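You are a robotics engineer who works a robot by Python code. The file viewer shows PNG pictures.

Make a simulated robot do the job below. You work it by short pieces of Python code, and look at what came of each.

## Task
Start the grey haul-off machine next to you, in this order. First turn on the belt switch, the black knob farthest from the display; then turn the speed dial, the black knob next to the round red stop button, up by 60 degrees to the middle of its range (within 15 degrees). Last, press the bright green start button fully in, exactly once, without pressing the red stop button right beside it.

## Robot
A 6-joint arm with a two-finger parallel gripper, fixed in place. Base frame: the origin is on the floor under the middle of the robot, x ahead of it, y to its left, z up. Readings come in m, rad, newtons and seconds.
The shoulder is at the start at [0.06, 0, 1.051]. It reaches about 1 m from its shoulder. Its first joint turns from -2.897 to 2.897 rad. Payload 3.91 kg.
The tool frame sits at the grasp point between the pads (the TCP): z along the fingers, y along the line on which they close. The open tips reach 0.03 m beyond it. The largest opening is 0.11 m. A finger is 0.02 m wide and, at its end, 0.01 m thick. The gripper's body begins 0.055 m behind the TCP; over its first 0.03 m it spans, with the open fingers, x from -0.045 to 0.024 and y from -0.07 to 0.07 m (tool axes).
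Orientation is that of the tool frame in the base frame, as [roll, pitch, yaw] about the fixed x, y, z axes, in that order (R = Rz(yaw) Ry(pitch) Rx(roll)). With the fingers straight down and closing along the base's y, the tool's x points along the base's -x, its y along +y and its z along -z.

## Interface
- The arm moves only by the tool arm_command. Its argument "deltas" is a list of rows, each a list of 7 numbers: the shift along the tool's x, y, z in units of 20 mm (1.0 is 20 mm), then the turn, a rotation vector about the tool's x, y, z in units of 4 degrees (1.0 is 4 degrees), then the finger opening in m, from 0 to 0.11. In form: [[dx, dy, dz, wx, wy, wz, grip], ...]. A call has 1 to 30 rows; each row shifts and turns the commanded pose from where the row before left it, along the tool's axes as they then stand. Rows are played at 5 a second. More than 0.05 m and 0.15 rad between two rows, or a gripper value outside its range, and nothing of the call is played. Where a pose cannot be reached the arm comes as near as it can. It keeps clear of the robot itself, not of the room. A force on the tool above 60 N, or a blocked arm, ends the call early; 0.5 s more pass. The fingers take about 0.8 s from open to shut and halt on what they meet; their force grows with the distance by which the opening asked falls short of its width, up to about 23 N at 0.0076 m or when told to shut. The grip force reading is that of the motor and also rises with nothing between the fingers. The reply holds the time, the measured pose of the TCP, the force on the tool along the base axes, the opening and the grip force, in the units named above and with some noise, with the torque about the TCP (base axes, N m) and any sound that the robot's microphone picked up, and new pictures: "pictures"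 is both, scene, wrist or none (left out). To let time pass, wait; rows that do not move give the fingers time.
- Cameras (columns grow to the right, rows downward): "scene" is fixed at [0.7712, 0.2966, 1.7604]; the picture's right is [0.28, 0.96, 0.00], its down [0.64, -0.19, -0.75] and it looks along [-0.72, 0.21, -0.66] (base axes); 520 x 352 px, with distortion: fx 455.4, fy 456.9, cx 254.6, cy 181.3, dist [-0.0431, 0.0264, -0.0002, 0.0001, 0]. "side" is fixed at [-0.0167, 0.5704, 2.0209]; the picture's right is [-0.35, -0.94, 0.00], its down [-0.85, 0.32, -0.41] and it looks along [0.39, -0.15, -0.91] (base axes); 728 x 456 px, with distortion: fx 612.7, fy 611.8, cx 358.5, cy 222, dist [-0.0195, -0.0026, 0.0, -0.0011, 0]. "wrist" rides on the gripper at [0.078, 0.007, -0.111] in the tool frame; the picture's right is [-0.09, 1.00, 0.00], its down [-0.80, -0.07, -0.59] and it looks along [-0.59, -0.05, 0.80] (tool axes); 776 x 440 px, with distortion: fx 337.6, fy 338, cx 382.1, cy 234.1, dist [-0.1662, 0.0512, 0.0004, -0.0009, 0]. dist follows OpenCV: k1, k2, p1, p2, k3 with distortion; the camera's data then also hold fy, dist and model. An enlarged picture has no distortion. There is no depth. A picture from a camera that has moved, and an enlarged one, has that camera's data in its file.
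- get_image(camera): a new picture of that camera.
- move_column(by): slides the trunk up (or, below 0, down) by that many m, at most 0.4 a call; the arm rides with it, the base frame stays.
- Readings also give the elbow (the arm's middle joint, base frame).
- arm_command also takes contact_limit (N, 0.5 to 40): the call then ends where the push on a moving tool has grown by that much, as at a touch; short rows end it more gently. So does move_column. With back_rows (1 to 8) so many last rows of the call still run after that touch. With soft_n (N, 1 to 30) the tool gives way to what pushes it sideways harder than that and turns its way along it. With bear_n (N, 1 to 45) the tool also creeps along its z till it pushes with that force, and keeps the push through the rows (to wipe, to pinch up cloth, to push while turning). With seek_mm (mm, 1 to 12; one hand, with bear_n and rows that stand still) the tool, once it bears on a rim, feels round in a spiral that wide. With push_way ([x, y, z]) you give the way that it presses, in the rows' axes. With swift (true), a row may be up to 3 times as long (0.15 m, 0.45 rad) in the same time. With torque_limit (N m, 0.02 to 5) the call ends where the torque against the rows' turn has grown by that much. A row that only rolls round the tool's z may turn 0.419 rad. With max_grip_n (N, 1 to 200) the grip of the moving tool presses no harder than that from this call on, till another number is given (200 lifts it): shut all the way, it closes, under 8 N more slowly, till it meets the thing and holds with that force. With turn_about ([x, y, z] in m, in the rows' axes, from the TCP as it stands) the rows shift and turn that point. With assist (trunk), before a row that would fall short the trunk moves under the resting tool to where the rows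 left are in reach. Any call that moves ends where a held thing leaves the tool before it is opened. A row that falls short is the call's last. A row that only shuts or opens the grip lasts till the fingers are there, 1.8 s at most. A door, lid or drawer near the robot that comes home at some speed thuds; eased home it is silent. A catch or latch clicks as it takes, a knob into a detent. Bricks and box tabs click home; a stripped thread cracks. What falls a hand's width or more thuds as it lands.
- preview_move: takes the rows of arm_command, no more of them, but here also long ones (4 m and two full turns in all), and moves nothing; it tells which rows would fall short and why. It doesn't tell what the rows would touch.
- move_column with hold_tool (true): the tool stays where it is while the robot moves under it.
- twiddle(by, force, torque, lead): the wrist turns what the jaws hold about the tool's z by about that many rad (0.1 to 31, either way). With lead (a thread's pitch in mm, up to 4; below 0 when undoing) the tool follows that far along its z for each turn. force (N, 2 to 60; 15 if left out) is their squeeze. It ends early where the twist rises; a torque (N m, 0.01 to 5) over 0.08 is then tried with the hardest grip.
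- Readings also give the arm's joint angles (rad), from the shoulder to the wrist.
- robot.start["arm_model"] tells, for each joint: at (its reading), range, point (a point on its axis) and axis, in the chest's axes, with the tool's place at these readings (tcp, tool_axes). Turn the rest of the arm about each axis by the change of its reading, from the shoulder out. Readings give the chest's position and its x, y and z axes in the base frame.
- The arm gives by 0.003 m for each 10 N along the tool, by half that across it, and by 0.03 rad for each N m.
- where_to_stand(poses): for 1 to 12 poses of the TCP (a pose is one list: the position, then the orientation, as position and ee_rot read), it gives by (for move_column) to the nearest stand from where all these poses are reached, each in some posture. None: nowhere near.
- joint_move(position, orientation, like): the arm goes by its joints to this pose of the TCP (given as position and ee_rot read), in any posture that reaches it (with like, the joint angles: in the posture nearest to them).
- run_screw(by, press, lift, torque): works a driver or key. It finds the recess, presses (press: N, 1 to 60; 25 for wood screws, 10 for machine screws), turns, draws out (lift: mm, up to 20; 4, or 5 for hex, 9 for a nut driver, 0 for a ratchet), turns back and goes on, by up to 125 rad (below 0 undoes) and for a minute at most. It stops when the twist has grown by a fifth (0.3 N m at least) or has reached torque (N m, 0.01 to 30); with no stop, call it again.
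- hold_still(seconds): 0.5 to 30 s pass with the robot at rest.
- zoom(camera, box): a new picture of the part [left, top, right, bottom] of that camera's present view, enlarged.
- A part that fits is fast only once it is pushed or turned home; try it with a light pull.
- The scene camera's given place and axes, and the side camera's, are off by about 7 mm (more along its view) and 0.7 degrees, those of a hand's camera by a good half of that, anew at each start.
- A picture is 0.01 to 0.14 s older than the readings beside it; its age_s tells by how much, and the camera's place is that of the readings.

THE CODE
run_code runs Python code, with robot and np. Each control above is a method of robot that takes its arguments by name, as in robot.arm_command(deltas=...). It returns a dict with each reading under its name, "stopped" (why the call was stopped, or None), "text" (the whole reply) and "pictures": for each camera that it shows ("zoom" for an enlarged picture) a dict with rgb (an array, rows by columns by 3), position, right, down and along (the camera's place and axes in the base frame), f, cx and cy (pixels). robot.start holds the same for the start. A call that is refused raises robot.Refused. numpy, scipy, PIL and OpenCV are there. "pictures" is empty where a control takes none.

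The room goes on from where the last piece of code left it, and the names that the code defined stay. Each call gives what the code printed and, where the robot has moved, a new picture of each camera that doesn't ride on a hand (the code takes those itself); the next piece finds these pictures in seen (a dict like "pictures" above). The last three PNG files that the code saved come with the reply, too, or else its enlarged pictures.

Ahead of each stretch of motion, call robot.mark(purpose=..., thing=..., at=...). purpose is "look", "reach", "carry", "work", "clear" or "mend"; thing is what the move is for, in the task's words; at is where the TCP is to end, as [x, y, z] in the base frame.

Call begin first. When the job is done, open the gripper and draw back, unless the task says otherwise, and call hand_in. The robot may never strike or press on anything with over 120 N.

Request:
begin()

```text
The code runs in /workdir/runs/start0.
time: 0.0
position: [-0.088, 0.512, 1.3367]
ee_rot: [-3.141, 0.002, -3.141]
contact_force: [-0.1, -0.3, -0.1]
ft_torque: [0.0, 0.01, 0.0]
opening: 0.1098
grasp_force: 0.0
joint angles: [-1.972, 0.534, 0.0, 0.63, 0.0, 1.977, 1.972]
elbow: [-0.0088, 0.1623, 1.4469]
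trunk travel left (down, up): [-0.466, 0.074]
chest position: [0.0004, 0.001, 1.051]
chest axes: [[1.0, 0.0004, 0.0011], [-0.0004, 1.0, -0.0016], [-0.0011, 0.0016, 1.0]]
at 0 s; pictures: scene, side
```

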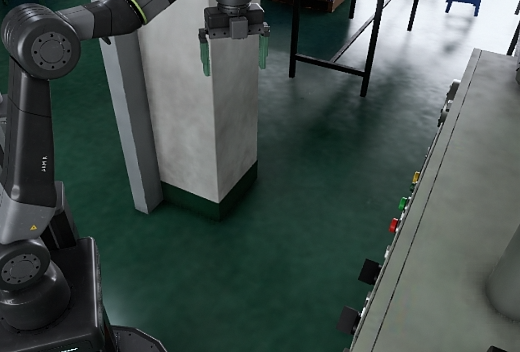

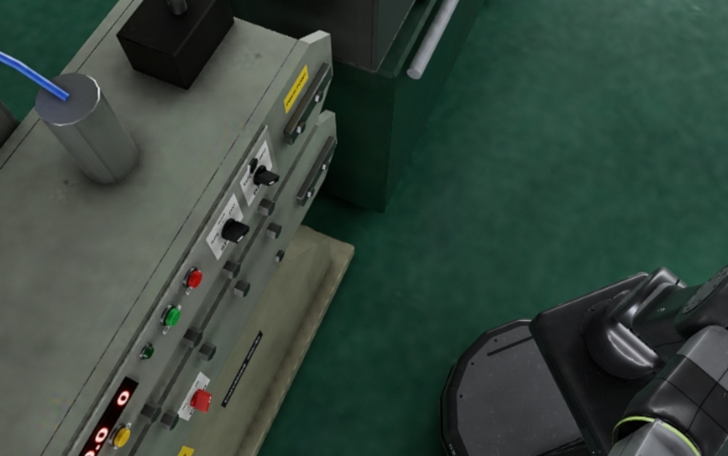

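```python
from PIL import Image
import cv2
print({k:v for k,v in robot.start.items() if k!='pictures'})
def save(p,name): Image.fromarray(np.asarray(p['rgb']).astype(np.uint8)).save(name)
z1=robot.zoom(camera='side',box=[190,120,310,270])['pictures']['zoom']; save(z1,'z1.png')
z2=robot.zoom(camera='side',box=[120,250,240,380])['pictures']['zoom']; save(z2,'z2.png')
w=robot.get_image(camera='wrist')['pictures']['wrist']; save(w,'w.png')
print({k:v for k,v in z1.items() if k!='rgb'}, z1['rgb'].shape)
print({k:v for k,v in w.items() if k!='rgb'})
```

```text
{'stopped': None, 'text': 'time: 0.0\nposition: [-0.088, 0.512, 1.3367]\nee_rot: [-3.141, 0.002, -3.141]\ncontact_force: [-0.1, -0.3, -0.1]\nft_torque: [0.0, 0.01, 0.0]\nopening: 0.1098\ngrasp_force: 0.0\njoint angles: [-1.972, 0.534, 0.0, 0.63, 0.0, 1.977, 1.972]\nelbow: [-0.0088, 0.1623, 1.4469]\ntrunk travel left (down, up): [-0.466, 0.074]\nchest position: [0.0004, 0.001, 1.051]\nchest axes: [[1.0, 0.0004, 0.0011], [-0.0004, 1.0, -0.0016], [-0.0011, 0.0016, 1.0]]', 'time': 0.0, 'position': [-0.088, 0.512, 1.3367], 'ee_rot': [-3.141, 0.002, -3.141], 'contact_force': [-0.1, -0.3, -0.1], 'ft_torque': [0.0, 0.01, 0.0], 'opening': 0.1098, 'grasp_force': 0.0, 'joint angles': [-1.972, 0.534, 0.0, 0.63, 0.0, 1.977, 1.972], 'elbow': [-0.0088, 0.1623, 1.4469], 'trunk travel left (down, up)': [-0.466, 0.074], 'chest position': [0.0004, 0.001, 1.051], 'chest axes': [[1.0, 0.0004, 0.0011], [-0.0004, 1.0, -0.0016], [-0.0011, 0.0016, 1.0]], 'arm_model': {'at': [-1.97292, 0.53355, 0.0, 0.62989, -0.00017, 1.97746, 1.9724], 'range': [[-2.86234, 2.86234], [-1.46608, 2.05949], [0.0, 0.0], [0.03491, 2.6529], [-2.86234, 2.86234], [-2.00713, 2.00713], [-3.00197, 3.00197]], 'point': [[0.061, -0.0014, -0.18], [0.0612, -0.0017, 0.0], [0.0356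, 0.0585, 0.1112], [-0.0071, 0.1593, 0.3961], [-0.0563, 0.2748, 0.396], [-0.0842, 0.507, 0.4934], [-0.0843, 0.5071, 0.4234]], 'axis': [[-0.0011, 0.0016, -1.0], [-0.9202, -0.3914, 0.0004], [0.0, 0.0, 0.0], [-0.9202, -0.3914, 0.0004], [-0.3589, 0.8443, 0.398], [-0.9203, -0.3913, 0.0002], [-0.0012, 0.0024, -1.0]], 'slides': [False, False, False, False, False, False, False], 'tcp': [-0.0845, 0.5075, 0.2884], 'tool_axes': [[-1.0, -0.0004, 0.0012], [-0.0004, 1.0, 0.0024], [-0.0012, 0.0024, -1.0]]}}
{'position': array([-0.0167,  0.5704,  2.0209]), 'right': array([-0.3524, -0.9359,  0.    ]), 'down': array([-0.8523,  0.3209, -0.413 ]), 'along': array([ 0.3865, -0.1455, -0.9107]), 'f': 1847.1, 'cx': 691.2, 'cy': 308.2, 'age_s': 0.058} (453, 728, 3)
{'position': array([-0.1676,  0.518 ,  1.4497]), 'right': array([0.0879, 0.9961, 0.0014]), 'down': array([ 0.8005, -0.0714,  0.5951]), 'along': array([ 0.5929, -0.0512, -0.8036]), 'f': 337.6, 'cx': 382.1, 'cy': 234.1, 'fy': 338.0, 'dist': array([-0.1662,  0.0512,  0.0004, -0.0009,  0.    ]), 'model': 'radial', 'age_s': 0.025}
at 0 s; pictures: z1.png, z2.png, w.png
```

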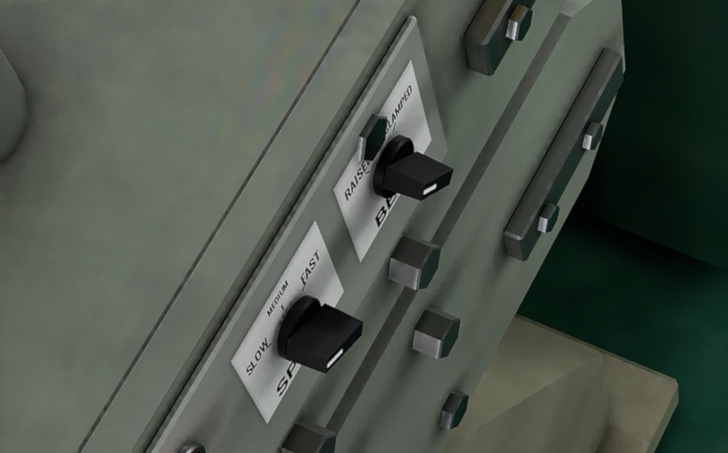

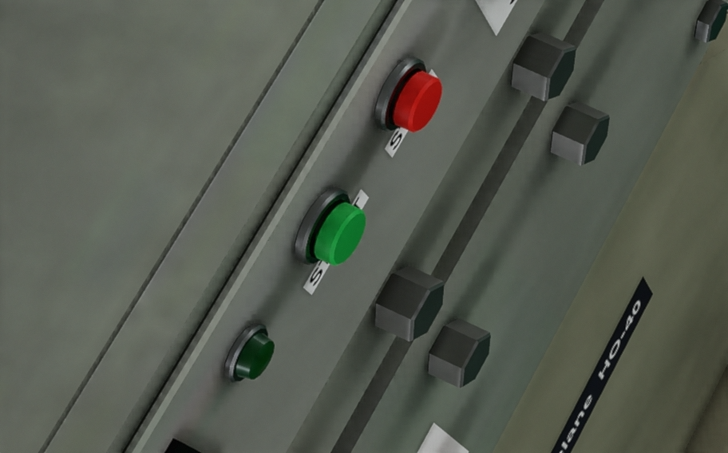

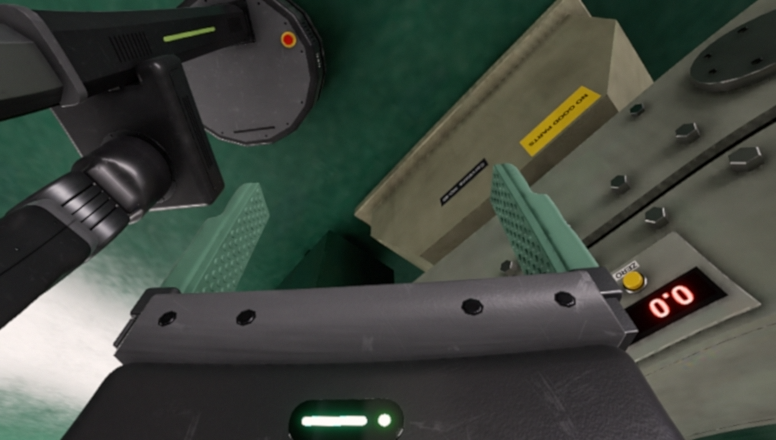

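```python
s1=robot.zoom(camera='scene',box=[320,240,420,352])['pictures']['zoom']; save(s1,'s1.png')
s2=robot.zoom(camera='scene',box=[360,155,450,245])['pictures']['zoom']; save(s2,'s2.png')
z3=robot.zoom(camera='side',box=[225,140,305,215])['pictures']['zoom']; save(z3,'z3.png')
for p in (s1,s2,z3,z2): print({k:v for k,v in p.items() if k!='rgb'}, p['rgb'].shape)
```

```text
{'position': array([0.7712, 0.2966, 1.7604]), 'right': array([0.2833, 0.959 , 0.    ]), 'down': array([ 0.636 , -0.1879, -0.7485]), 'along': array([-0.7178,  0.212 , -0.6632]), 'f': 1420.0, 'cx': -102.6, 'cy': -182.9, 'age_s': 0.038} (353, 520, 3)
{'position': array([0.7712, 0.2966, 1.7604]), 'right': array([0.2833, 0.959 , 0.    ]), 'down': array([ 0.636 , -0.1879, -0.7485]), 'along': array([-0.7178,  0.212 , -0.6632]), 'f': 1780.3, 'cx': -331.4, 'cy': 102.9, 'age_s': 0.038} (353, 520, 3)
{'position': array([-0.0167,  0.5704,  2.0209]), 'right': array([-0.3524, -0.9359,  0.    ]), 'down': array([-0.8523,  0.3209, -0.413 ]), 'along': array([ 0.3865, -0.1455, -0.9107]), 'f': 3694.3, 'cx': 928.0, 'cy': 495.4, 'age_s': 0.058} (453, 728, 3)
{'position': array([-0.0167,  0.5704,  2.0209]), 'right': array([-0.3524, -0.9359,  0.    ]), 'down': array([-0.8523,  0.3209, -0.413 ]), 'along': array([ 0.3865, -0.1455, -0.9107]), 'f': 2124.9, 'cx': 984.1, 'cy': -97.4, 'age_s': 0.058} (453, 728, 3)
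at 0 s; pictures: s1.png, s2.png, z3.png
```

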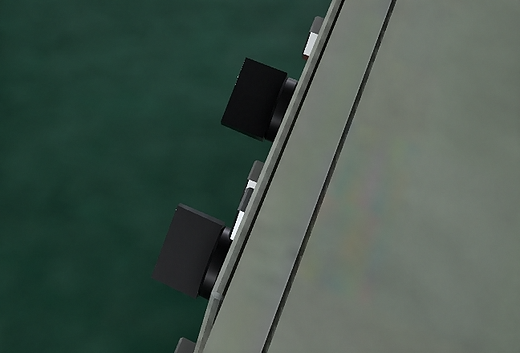

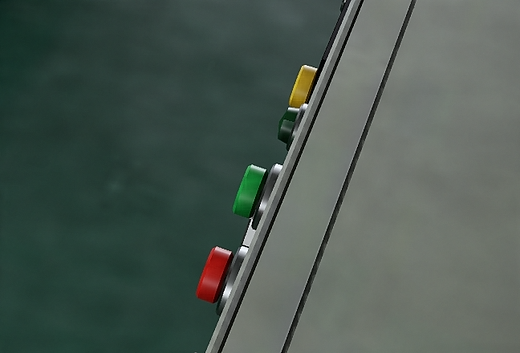

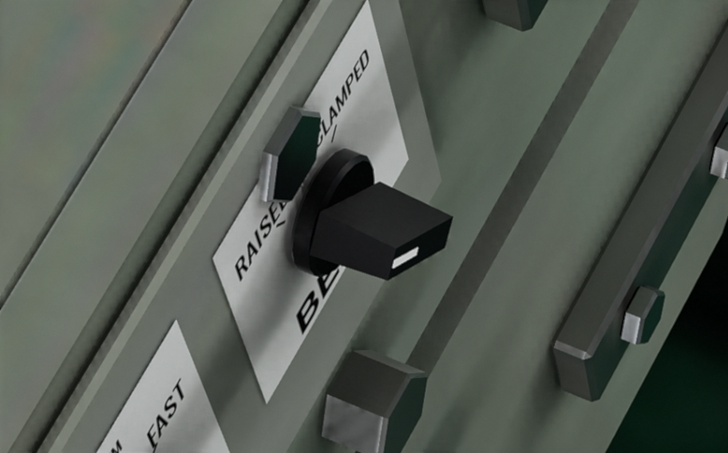

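```python
def ray(p,u,v):
    f=p['f']; fy=p.get('fy',f)
    if 'dist' in p and p['dist'] is not None:
        K=np.array([[f,0,p['cx']],[0,fy,p['cy']],[0,0,1.]])
        x,y=cv2.undistortPoints(np.array([[[u,v]]],float),K,np.array(p['dist'],float))[0,0]
    else: x,y=(u-p['cx'])/f,(v-p['cy'])/fy
    d=np.array(p['right'])*x+np.array(p['down'])*y+np.array(p['along'])
    return np.array(p['position'],float),d/np.linalg.norm(d)
def tri(*rs):
    A=np.zeros((3,3));b=np.zeros(3)
    for o,d in rs:
        M=np.eye(3)-np.outer(d,d);A+=M;b+=M@o
    X=np.linalg.solve(A,b)
    return X,[round(float(np.linalg.norm(np.cross(X-o,d))),4) for o,d in rs]
def proj(p,X):
    X=np.atleast_2d(X)-np.array(p['position'])
    c=np.stack([X@p['right'],X@p['down'],X@p['along']],1)
    f=p['f']; fy=p.get('fy',f)
    K=np.array([[f,0,p['cx']],[0,fy,p['cy']],[0,0,1.]])
    d=np.array(p['dist'],float) if 'dist' in p and p['dist'] is not None else np.zeros(5)
    return cv2.projectPoints(c,np.zeros(3),np.zeros(3),K,d)[0][:,0]
np.set_printoptions(precision=4,suppress=True)
print('red',tri(ray(z2,424,103),ray(s2,206,273)))
print('green',tri(ray(z2,346,235),ray(s2,242,190)))
print('lamp',tri(ray(z2,260,358),ray(s2,281,129)))
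print('speed tip',tri(ray(z1,343,345),ray(s1,234,91)))
print('belt tip',tri(ray(z3,420,247),ray(s1,166,242)))
# panel direction from horizontal edges
def onz(r,z): o,d=r; return o+d*(z-o[2])/d[2]
for p,a,b in ((z1,(359,0),(78,452)),(z2,(323,0),(43,452)),(s1,(394,0),(265,352)),(s2,(414,0),(284,352))):
    A=onz(ray(p,*a),1.2);B=onz(ray(p,*b),1.2);d=B-A;print(A,B,np.degrees(np.arctan2(d[1],d[0])))
z4=robot.zoom(camera='side',box=[195,190,275,265])['pictures']['zoom']; save(z4,'z4.png')
sd=robot.get_image(camera='side')['pictures']['side']; sc=robot.get_image(camera='scene')['pictures']['scene']
Image.fromarray(sd['rgb']).resize((1456,912),Image.LANCZOS).save('sd.png')
Image.fromarray(sc['rgb']).resize((1300,880),Image.LANCZOS).save('sc.png')
```

```text
red (array([0.3289, 0.6791, 1.1903]), [0.0068, 0.0068])
green (array([0.2859, 0.7222, 1.189 ]), [0.0071, 0.0071])
lamp (array([0.2504, 0.7656, 1.185 ]), [0.0079, 0.0079])
speed tip (array([0.3851, 0.5991, 1.1675]), [0.0065, 0.0065])
belt tip (array([0.4563, 0.5278, 1.1677]), [0.0061, 0.0061])
[0.5607 0.5404 1.2   ] [0.3639 0.736  1.2   ] 135.1837896136275
[0.3869 0.712  1.2   ] [0.2433 0.8544 1.2   ] 135.26307393717173
[0.3752 0.6826 1.2   ] [0.5311 0.5275 1.2   ] -44.83064910523673
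[0.1963 0.861  1.2   ] [0.3838 0.674  1.2   ] -44.928254436718014
at 0 s; pictures: z4.png, sd.png, sc.png
```

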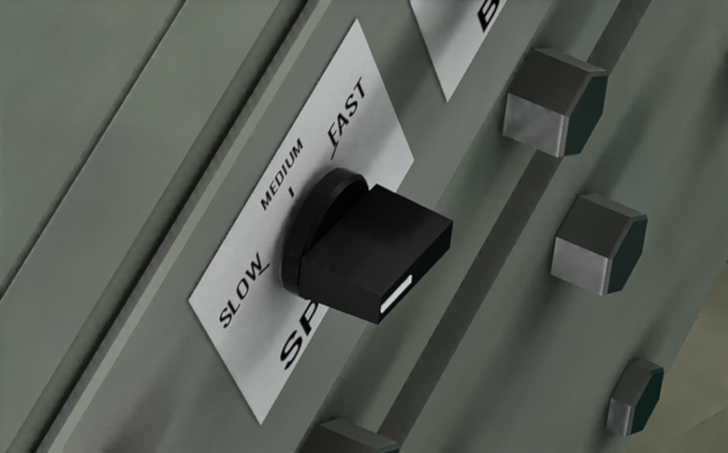

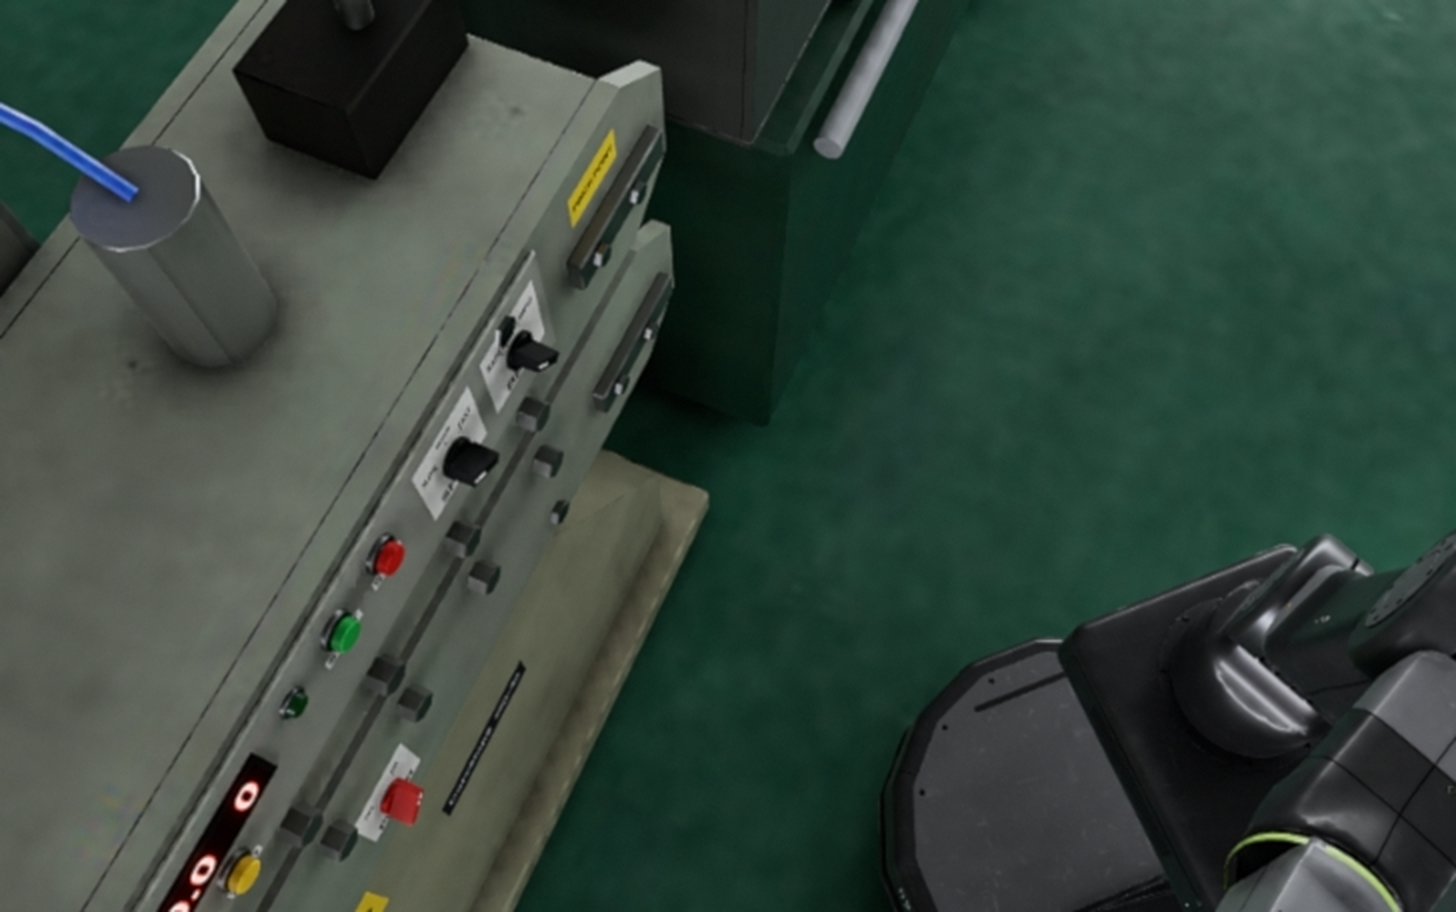

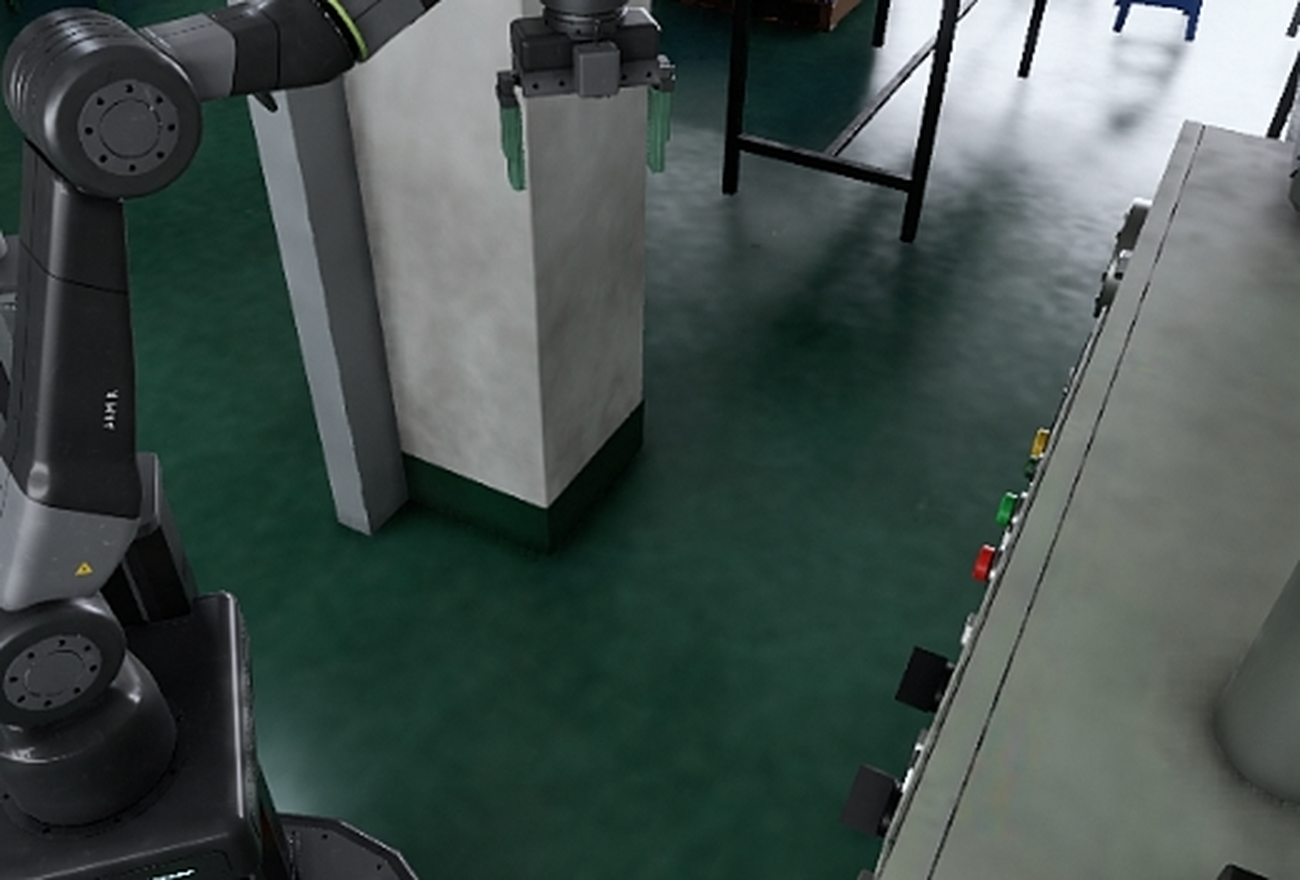

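```python
from scipy.spatial.transform import Rotation as Rot
from scipy.optimize import least_squares
a=np.radians(45.15); n=np.array([np.cos(a),np.sin(a),0]); r=np.array([np.sin(a),-np.cos(a),0]); up=np.array([0,0,1.])
def P(X): X=np.array(X); return np.array([X@r,X@n,X[2]])
def B(q): return q[0]*r+q[1]*n+q[2]*up
def onp(ry,dn): o,d=ry; return o+d*(dn-o@n)/(d@n)
for nm,X in dict(red=[0.3289, 0.6791, 1.1903],green=[0.2859, 0.7222, 1.189],speed=[0.3851, 0.5991, 1.1675],belt=[0.4563, 0.5278, 1.1677]).items(): print(nm,P(X))
print('label',[P(onp(ray(z4,*c),0.73)) for c in ((358,18),(414,160),(261,423),(188,299))])
print('speed face',[P(onp(ray(z4,*c),0.696)) for c in ((378,296),(452,221),(450,248),(378,324))])
print('belt face',[P(onp(ray(z3,*c),0.696)) for c in ((394,249),(453,216),(445,247),(387,280))])
print('belt ticks',[P(onp(ray(z3,*c),0.73)) for c in ((277,224),(286,221),(336,125),(332,142))])
print('speed ticks',[P(onp(ray(z4,*c),0.73)) for c in ((259,275),(269,264),(291,187),(292,197),(339,147),(331,159))])
def rect(p,dn,r0,r1,z0,z1,s=4000):
    W=int((r1-r0)*s);H=int((z1-z0)*s)
    rr,zz=np.meshgrid(r0+np.arange(W)/s,z1-np.arange(H)/s)
    X=rr.reshape(-1,1)*r+dn*n+zz.reshape(-1,1)*up
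    uv=proj(p,X).reshape(H,W,2).astype(np.float32)
    return cv2.remap(np.asarray(p['rgb']),uv[...,0],uv[...,1],cv2.INTER_CUBIC)
Image.fromarray(rect(z1,0.73,-0.21,0.01,1.10,1.24)).save('r.png')
am=robot.start['arm_model']
def fk(q,rd=robot.start):
    R=np.eye(3);t=np.zeros(3);pts=[]
    for i in range(7):
        ax=np.array(am['axis'][i]);p=np.array(am['point'][i]);pts.append(R@p+t)
        if np.linalg.norm(ax)<.5: continue
        Ri=Rot.from_rotvec(ax/np.linalg.norm(ax)*(q[i]-am['at'][i])).as_matrix()
        t=R@(p-Ri@p)+t;R=R@Ri
    C=np.array(rd['chest axes']).T;c=np.array(rd['chest position'])
    return C@(R@np.array(am['tcp'])+t)+c, C@R@np.array(am['tool_axes']).T,[C@p+c for p in pts]
def Rk(deg):
    t=np.radians(deg); x=-(np.cos(t)*up+np.sin(t)*r); return np.stack([x,np.cross(n,x),n],1)
def ik(p,R,q0):
    idx=[0,1,3,4,5,6]
    def f(v):
        q=np.zeros(7);q[idx]=v;pp,RR,_=fk(q)
        return np.r_[pp-p,0.3*Rot.from_matrix(RR@R.T).as_rotvec()]
    s=least_squares(f,np.array(q0)[idx]);q=np.zeros(7);q[idx]=s.x;return q,s.cost
print(fk(robot.start['joint angles'])[:2])
for q,d in (([-0.05,0.60,1.168],-45),([-0.05,0.69,1.168],-45),([-0.05,0.69,1.168],45),([-0.15,0.64,1.168],-60),([-0.15,0.69,1.168],0),([-0.306,0.68,1.189],0)):
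    print(q,d,ik(B(q),Rk(d),[-1,0.5,0,1.8,0,-0.8,0]))
```

```text
red [-0.2458  0.7134  1.1903]
green [-0.3066  0.7136  1.189 ]
speed [-0.1495  0.6963  1.1675]
belt [-0.0487  0.696   1.1677]
label [array([-0.1128,  0.73  ,  1.2138]), array([-0.1133,  0.73  ,  1.1322]), array([-0.195 ,  0.73  ,  1.1323]), array([-0.1951,  0.73  ,  1.2147])]
speed face [array([-0.1707,  0.696 ,  1.1967]), array([-0.1396,  0.696 ,  1.1777]), array([-0.1436,  0.696 ,  1.1691]), array([-0.1743,  0.696 ,  1.187 ])]
belt face [array([-0.0674,  0.696 ,  1.1994]), array([-0.0416,  0.696 ,  1.1737]), array([-0.0478,  0.696 ,  1.1672]), array([-0.0732,  0.696 ,  1.1927])]
belt ticks [array([-0.0694,  0.73  ,  1.1903]), array([-0.066 ,  0.73  ,  1.1861]), array([-0.0374,  0.73  ,  1.1901]), array([-0.0407,  0.73  ,  1.1866])]
speed ticks [array([-0.1741,  0.73  ,  1.1843]), array([-0.1699,  0.73  ,  1.1824]), array([-0.1536,  0.73  ,  1.1955]), array([-0.1546,  0.73  ,  1.1917]), array([-0.1347,  0.73  ,  1.182 ]), array([-0.1386,  0.73  ,  1.1825])]
(array([-0.0843,  0.5092,  1.3382]), array([[-1.    , -0.0003, -0.0002],
       [-0.0003,  1.    ,  0.0006],
       [ 0.0002,  0.0006, -1.    ]]))
[-0.05, 0.6, 1.168] -45 (array([-1.1963,  0.4342,  0.    ,  1.8176,  0.6027, -0.777 , -1.2414]), np.float64(2.2751441102429587e-16))
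[-0.05, 0.69, 1.168] -45 (array([-1.1197,  0.5838,  0.    ,  1.5726,  0.5579, -0.6634, -1.2423]), np.float64(8.705455895557937e-28))
[-0.05, 0.69, 1.168] 45 (array([-1.1196,  0.584 ,  0.    ,  1.5728,  0.5576, -0.6637,  0.3288]), np.float64(1.9181578605565766e-23))
[-0.15, 0.64, 1.168] -60 (array([-1.3439,  0.5524,  0.    ,  1.5774,  0.8647, -0.767 , -1.7483]), np.float64(3.112476143784963e-25))
[-0.15, 0.69, 1.168] 0 (array([-1.29  ,  0.63  ,  0.    ,  1.4427,  0.8517, -0.6945, -0.7203]), np.float64(6.006653146854647e-17))
[-0.306, 0.68, 1.189] 0 (array([-1.5073,  0.7248,  0.    ,  1.1599,  1.2321, -0.7737, -1.1132]), np.float64(1.3805603113997255e-18))
at 0 s; pictures: r.png
```

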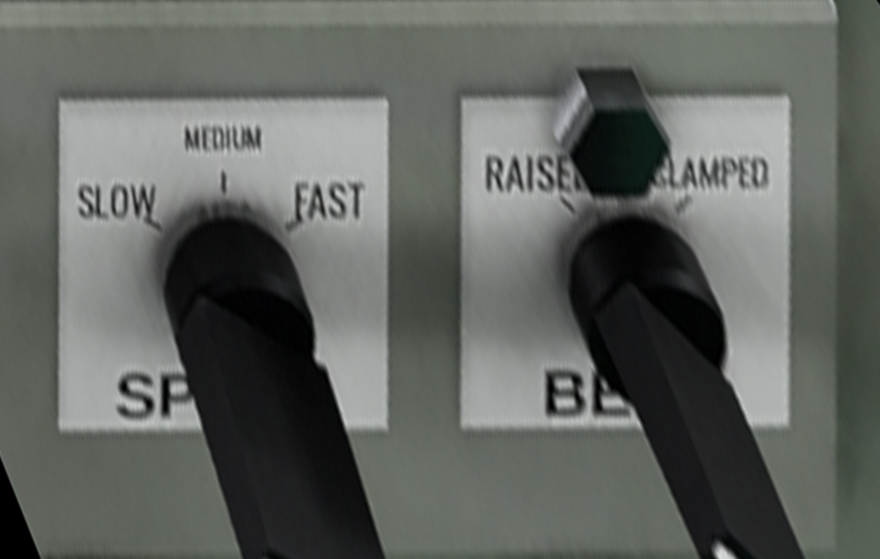

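```python
pre=B([-0.052,0.595,1.172]); q1,_=ik(pre,Rk(-45),[-1,0.5,0,1.8,0,-0.8,0]); q0=np.array(robot.start['joint angles'])
for s in np.linspace(0,1,11):
    p,R,pts=fk(q0+(q1-q0)*s); print(round(s,1),p,P(p+0.03*R[:,2]))
eul=lambda R: Rot.from_matrix(R).as_euler('xyz').tolist()
print(robot.where_to_stand(poses=[list(B(q))+eul(Rk(d)) for q,d in (([-0.05,0.595,1.172],-45),([-0.05,0.69,1.168],-45),([-0.05,0.69,1.168],45),([-0.15,0.64,1.168],-60),([-0.15,0.69,1.168],0),([-0.306,0.70,1.189],0))])['text'])
```

```text
0.0 [-0.0843  0.5092  1.3382] [-0.4189  0.3016  1.3082]
0.1 [-0.0693  0.5517  1.3014] [-0.4435  0.3429  1.2719]
0.2 [-0.0472  0.5888  1.2701] [-0.459   0.3861  1.242 ]
0.3 [-0.0162  0.6193  1.2445] [-0.4629  0.4319  1.2186]
0.4 [0.0248 0.6415 1.224 ] [-0.4528  0.4799  1.2012]
0.5 [0.0761 0.6527 1.208 ] [-0.4261  0.5283  1.1887]
0.6 [0.1362 0.65   1.1954] [-0.3813  0.5737  1.18  ]
0.7 [0.2023 0.6304 1.1857] [-0.3185  0.6113  1.1742]
0.8 [0.2695 0.592  1.1784] [-0.2394  0.6357  1.1707]
0.9 [0.3318 0.5341 1.1736] [-0.1484  0.6416  1.1698]
1.0 [0.3828 0.4585 1.172 ] [-0.052  0.625  1.172]
solution.py:74: UserWarning: Gimbal lock detected. Setting third angle to zero since it is not possible to uniquely determine all angles.
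by: 0.0
at 0 s; pictures: scene, side
```

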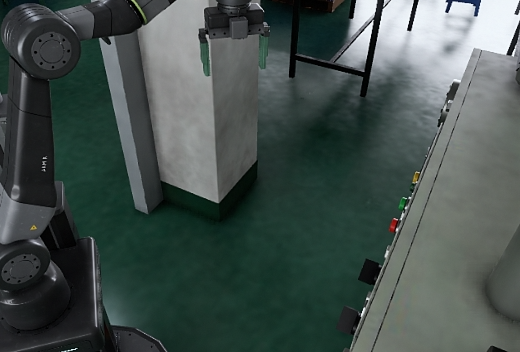

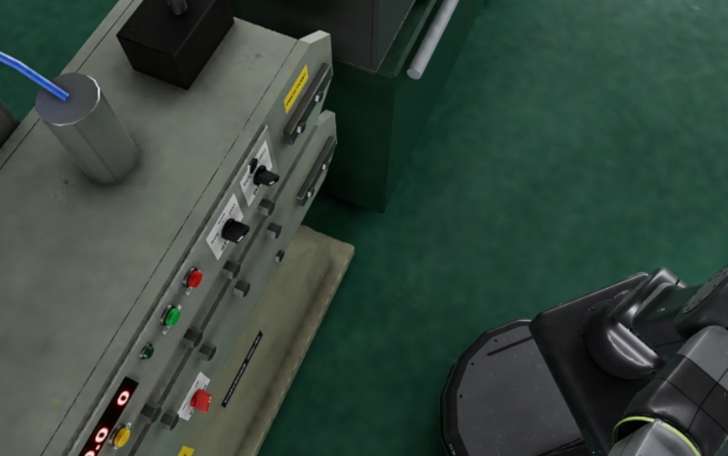

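```python
import warnings; warnings.filterwarnings('ignore')
pre=B([-0.052,0.585,1.172]); q1,_=ik(pre,Rk(-45),q1)
robot.mark(purpose='reach',thing='belt switch',at=B([-0.052,0.684,1.172]).tolist())
o=robot.joint_move(position=pre.tolist(),orientation=eul(Rk(-45)),like=q1.tolist()); print(o['text'])
g=robot.get_image(camera='wrist'); w1=g['pictures']['wrist']; save(w1,'w1.png'); print(P(o['position']))
```

```text
time: 4.9
position: [0.3763, 0.4509, 1.1717]
ee_rot: [-1.571, 0.784, -0.782]
contact_force: [0.1, -0.3, 0.2]
ft_torque: [0.05, 0.0, 0.02]
opening: 0.1098
grasp_force: 0.0
joint angles: [-1.211, 0.398, 0.0, 1.852, 0.623, -0.784, -1.257]
elbow: [0.1028, 0.1132, 1.4674]
trunk travel left (down, up): [-0.466, 0.074]
chest position: [-0.0004, 0.0009, 1.0511]
chest axes: [[1.0, 0.0, 0.0], [0.0, 1.0, -0.0011], [0.0, 0.0011, 1.0]]
[-0.0512  0.5851  1.1717]
at 5 s; pictures: scene, side, w1.png
```

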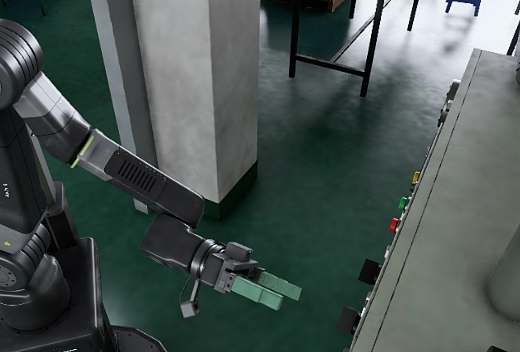

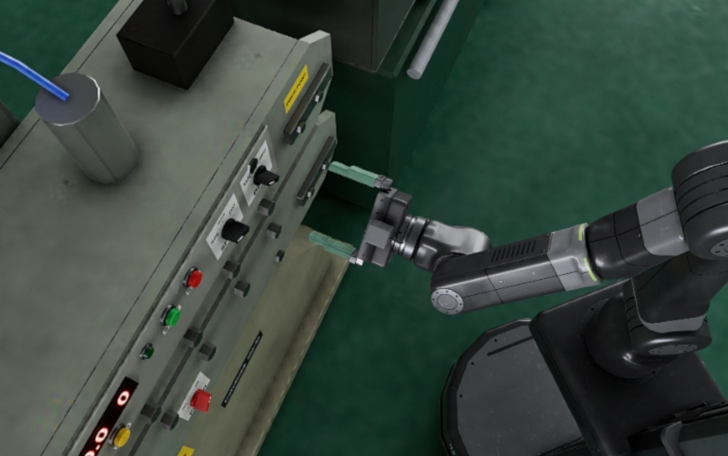

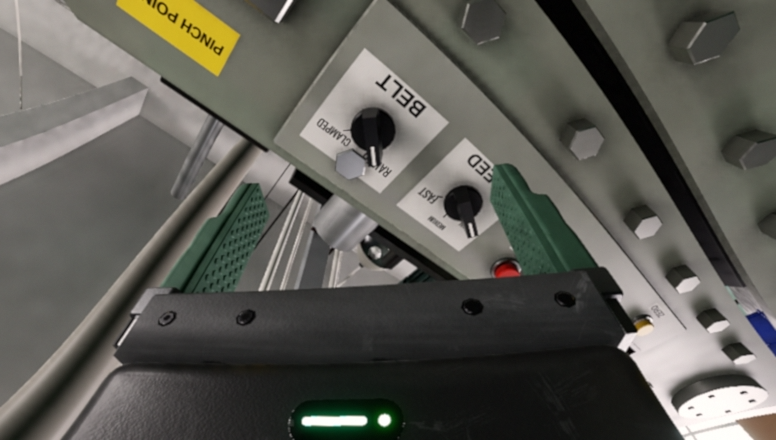

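```python
wz=robot.zoom(camera='wrist',box=[225,35,545,260])['pictures']['zoom']; 
sz=robot.zoom(camera='side',box=[210,140,390,270])['pictures']['zoom']; 
cz=robot.zoom(camera='scene',box=[240,245,390,345])['pictures']['zoom']; 
def save2(p,name,k=2):
    im=Image.fromarray(p['rgb']); im.resize((im.width*k,im.height*k),Image.LANCZOS).save(name)
save2(wz,'wz.png');save2(sz,'sz.png');save2(cz,'cz.png',3)
o1=o
def pose(o): return np.array(o['position']),Rot.from_euler('xyz',o['ee_rot']).as_matrix()
p,R=pose(o1)
tips=np.array([p+R@np.array([0,s*y,0.03]) for s in (-1,1) for y in (0.055,0.065)])
print(proj(wz,tips)*2,proj(sz,tips)*2,proj(cz,tips)*3)
```

```text
[[ 343.7868  654.7486]
 [ 271.2764  660.5556]
 [1172.2924  588.3977]
 [1250.5376  582.1314]] [[959.5944 193.8551]
 [972.2214 151.697 ]
 [827.2158 635.8309]
 [815.744  674.1322]] [[472.7882 544.5219]
 [452.7291 553.3439]
 [660.3195 462.0456]
 [674.8406 455.6592]]
at 5 s; pictures: wz.png, sz.png, cz.png
```

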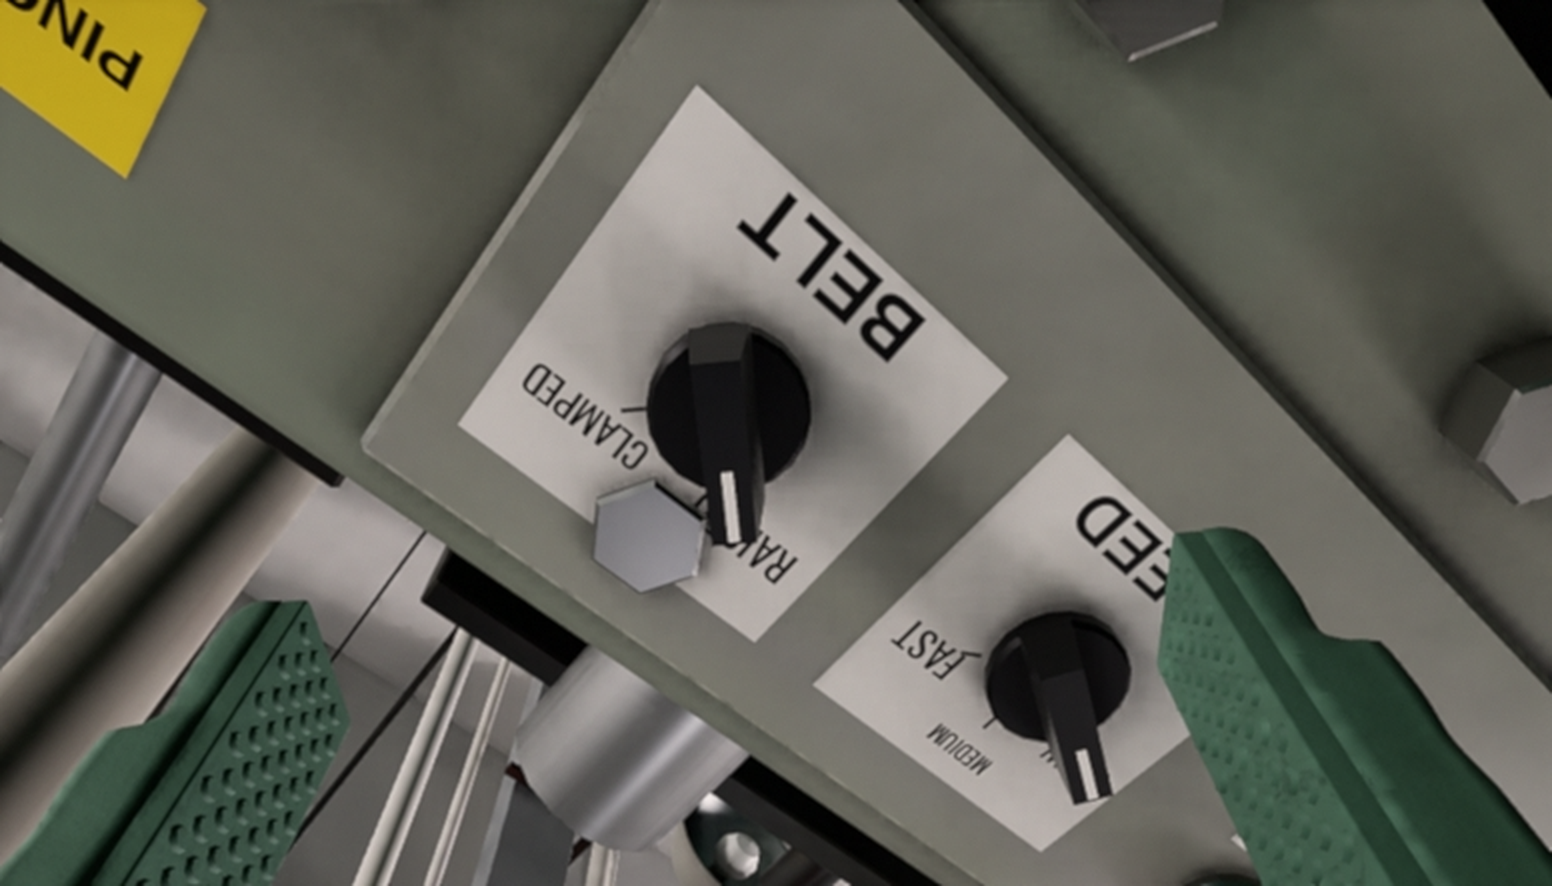

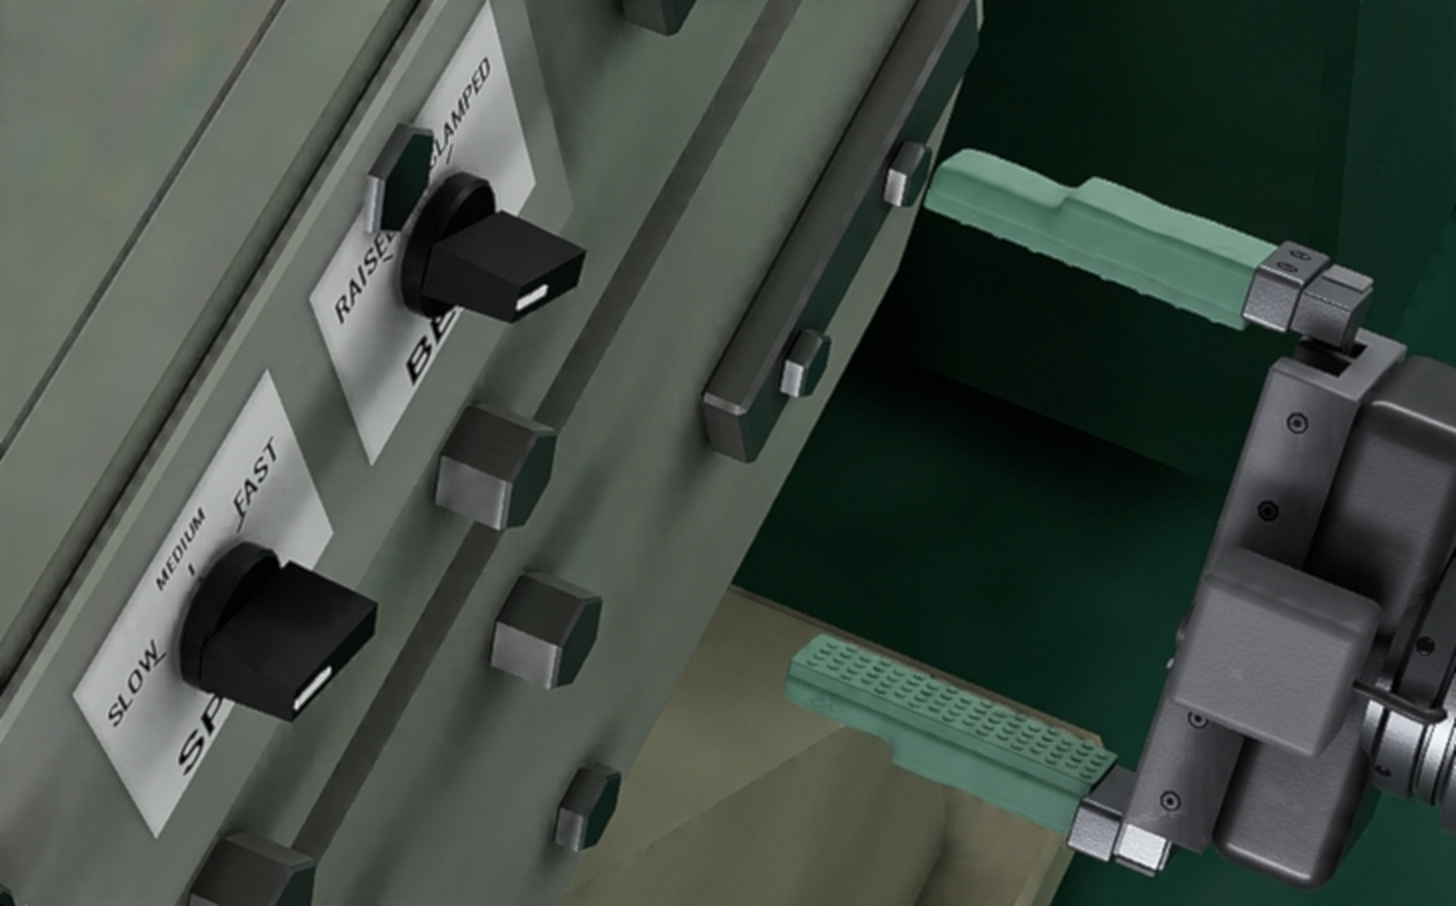

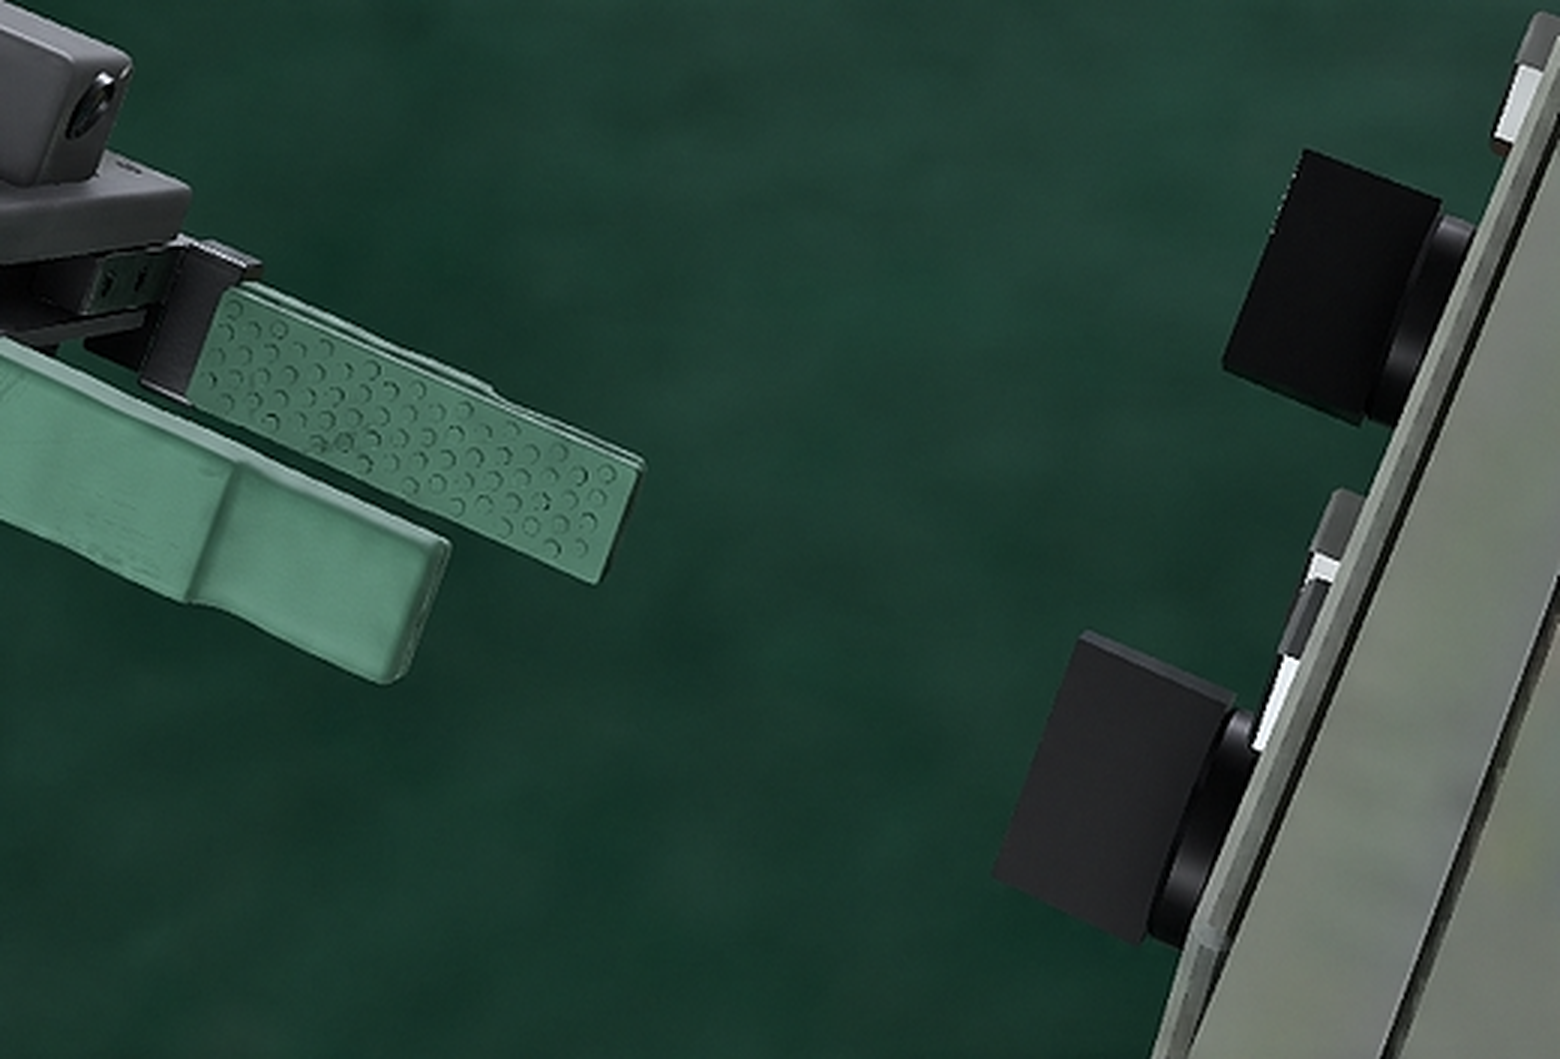

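```python
# parameters: name -> (init, sigma)
prm=dict(yaw=(0,0.02),pn=(0.73,0.05),br=(-0.05,0.05),bz=(1.17,0.05),sr=(-0.15,0.05),sz=(1.17,0.05),L=(0.041,0.01),kl=(0.018,0.005),kw=(0.0045,0.003),kh=(0.036,0.01),kb=(0.008,0.005),fw=(0.0105,0.001),ft=(0.03,0.001),
 gr=(-0.306,0.05),gz=(1.189,0.05),rr=(-0.246,0.05),bh=(0.016,0.01))
for c,(st,sr_) in dict(side=(0.007,0.012),scene=(0.007,0.012),wrist=(0.004,0.007)).items():
    for i in range(3): prm[c+'t%d'%i]=(0,st); prm[c+'r%d'%i]=(0,sr_)
names=list(prm)
def W(v,q):
    c=B([-0.1,0.73,1.17]); return c+Rot.from_rotvec([0,0,v['yaw']]).apply(B(q)-c)
def lab(k,sx,sy): return lambda v: W(v,[v[k+'r']+sx*v['L'],v['pn'],v[k+'z']+sy*v['L']])
def kn(k,deg,sl,sw,h='kh'):
    t=np.radians(deg)
    return lambda v: W(v,[v[k+'r']+sl*v['kl']*np.sin(t)+sw*v['kw']*np.cos(t),v['pn']-v[h],v[k+'z']+sl*v['kl']*np.cos(t)-sw*v['kw']*np.sin(t)])
def fin(o,sx,sy):
    p,R=pose(o); return lambda v: p+R@np.array([sx*v['fw'],sy*o['opening']/2,v['ft']])
def btn(k): return lambda v: W(v,[v[k],v['pn']-v['bh'],v['gz']])
def cam(v,c,p):
    M=np.stack([p['right'],p['down'],p['along']],1)
    M2=M@Rot.from_rotvec([v[c+'r%d'%i] for i in range(3)]).as_matrix()
    q=dict(p);q['position']=np.array(p['position'])+M@np.array([v[c+'t%d'%i] for i in range(3)]);q['right'],q['down'],q['along']=M2.T;return q
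obs=[]
def add(c,p,k,sig,lst):
    for f,uv in lst: obs.append((c,p,f,(np.array(uv,float)+.5)/k-.5,sig))
add('wrist',wz,2,1,[(lab('b',1,-1),(697,85)),(lab('b',-1,-1),(1008,378)),(lab('b',-1,1),(755,642)),(lab('b',1,1),(458,425)),(lab('s',1,-1),(1068,434)),(lab('s',1,1),(813,685)),(lab('s',-1,1),(1041,852)),
 (kn('b',-45,-1,1),(692,363)),(kn('b',-45,-1,-1),(742,361)),(kn('b',-45,1,1),(712,546)),(kn('b',-45,1,-1),(756,542)),(kn('s',-60,1,1),(1074,805)),(kn('s',-60,1,-1),(1112,797))])
add('wrist',wz,2,2,[(fin(o1,1,-1),(306,601)),(fin(o1,-1,-1),(350,720)),(fin(o1,1,1),(1174,533)),(fin(o1,-1,1),(1159,660))])
add('side',sz,2,1,[(lab('s',1,1),(269,369)),(lab('s',1,-1),(333,532)),(lab('s',-1,-1),(157,838)),(lab('s',-1,1),(73,695)),(lab('b',-1,1),(309,298)),(lab('b',-1,-1),(372,465)),(lab('b',1,-1),(536,184)),
 (kn('b',-45,1,1),(519,287)),(kn('b',-45,-1,1),(586,250)),(kn('b',-45,-1,-1),(577,286)),(kn('b',-45,1,-1),(511,323)),(kn('s',-60,1,1),(292,688)),(kn('s',-60,-1,1),(377,603)),(kn('s',-60,-1,-1),(375,634)),(kn('s',-60,1,-1),(292,722))])
add('side',sz,2,2,[(fin(o1,1,1),(820,634)),(fin(o1,-1,1),(790,660)),(fin(o1,-1,-1),(925,203))])
add('scene',cz,3,1,[(fin(o1,-1,1),(641,468)),(fin(o1,1,1),(596,584)),(fin(o1,-1,-1),(452,541)),(kn('b',-45,1,1),(1080,644)),(kn('b',-45,1,-1),(1087,630)),(kn('b',-45,-1,1),(994,877)),(kn('b',-45,1,1,'kb'),(1228,708)),(kn('b',-45,-1,1,'kb'),(1140,946)),
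 (kn('s',-60,1,1),(1305,150)),(kn('s',-60,-1,1),(1223,366)),(kn('s',-60,1,1,'kb'),(1441,201))])
add('side',z2,1,2,[(btn('rr'),(424,103)),(btn('gr'),(346,235))])
add('scene',s2,1,2,[(btn('rr'),(206,273)),(btn('gr'),(242,190))])
def solve():
    names=list(prm);x0=np.array([prm[k][0] for k in names]);sg=np.array([prm[k][1] for k in names])
    def res(x):
        v=dict(zip(names,x0+x*sg))
        return np.concatenate([(proj(cam(v,c,p),f(v))[0]-uv)/s for c,p,f,uv,s in obs]+[x])
    s=least_squares(res,np.zeros(len(names)),diff_step=None)
    sd_=np.sqrt(np.diag(np.linalg.inv(s.jac.T@s.jac)))*sg
    v=dict(zip(names,x0+s.x*sg))
    print({k:(round(float(v[k]),4),round(float(e),4)) for k,e in zip(names,sd_)}); print(np.round(s.fun[:2*len(obs)],1))
    return v
v=solve()
belt=kn('b',0,0,0)(v);spd=kn('s',0,0,0)(v);grn=btn('gr')(v);print(P(belt),P(spd),P(grn))
```

```text
{'yaw': (0.0015, 0.0045), 'pn': (0.7227, 0.0011), 'br': (-0.0526, 0.0005), 'bz': (1.1792, 0.0004), 'sr': (-0.1512, 0.0007), 'sz': (1.179, 0.0005), 'L': (0.0402, 0.0002), 'kl': (0.0176, 0.0001), 'kw': (0.0044, 0.0001), 'kh': (0.03, 0.0003), 'kb': (0.0084, 0.0004), 'fw': (0.0096, 0.0002), 'ft': (0.0299, 0.001), 'gr': (-0.3042, 0.0014), 'gz': (1.2037, 0.0012), 'rr': (-0.2449, 0.0012), 'bh': (0.0129, 0.0006), 'sidet0': (0.0035, 0.0036), 'sider0': (0.002, 0.0031), 'sidet1': (0.0002, 0.003), 'sider1': (0.0005, 0.0036), 'sidet2': (0.0125, 0.0039), 'sider2': (0.0002, 0.0043), 'scenet0': (0.0016, 0.0028), 'scener0': (0.0097, 0.0039), 'scenet1': (-0.0009, 0.0031), 'scener1': (0.0054, 0.0038), 'scenet2': (0.0036, 0.0038), 'scener2': (-0.0087, 0.005), 'wristt0': (0.0015, 0.0008), 'wristr0': (-0.0038, 0.0044), 'wristt1': (-0.002, 0.001), 'wristr1': (0.0, 0.004), 'wristt2': (0.0012, 0.001), 'wristr2': (-0.0036, 0.0027)}
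[ 0.2  0.2 -0.1  0.2 -0.5  0.5 -0.2 -0.1  0.   0.2 -0.2  0.3 -0.4  0.5
 -0.4  0.  -0.8 -1.1  0.4 -0.3  0.8 -0.   0.4  0.3  0.7 -1.   0.7 -0.5
  0.3  0.7 -0.2 -0.5 -0.6  1.  -0.7 -0.1  0.2  0.2 -0.2 -0.4  0.1 -0.6
  0.3  0.  -0.1  0.4 -0.2 -0.2  0.5 -0.  -0.   0.2 -0.2 -0.1 -0.2  0.2
  1.1  0.9  0.2 -0.3 -0.7 -0.2 -0.7 -0.2  0.4 -0.5  0.2 -0.4 -0.1  1.1
 -0.6  0.3  0.5 -0.4  0.   0.7 -0.2 -1.1  0.5  0.9 -0.3  0.4 -0.1 -0.8
  0.2 -0.1 -0.1  0.3 -0.1 -1.2 -0.1  1.1  0.2  0.1  0.4  0.1  0.4  0.1
  0.3 -0.2]
[-0.0525  0.6929  1.1792] [-0.1512  0.6927  1.179 ] [-0.3042  0.7095  1.2037]
at 5 s; pictures: none, as the robot has not moved
```

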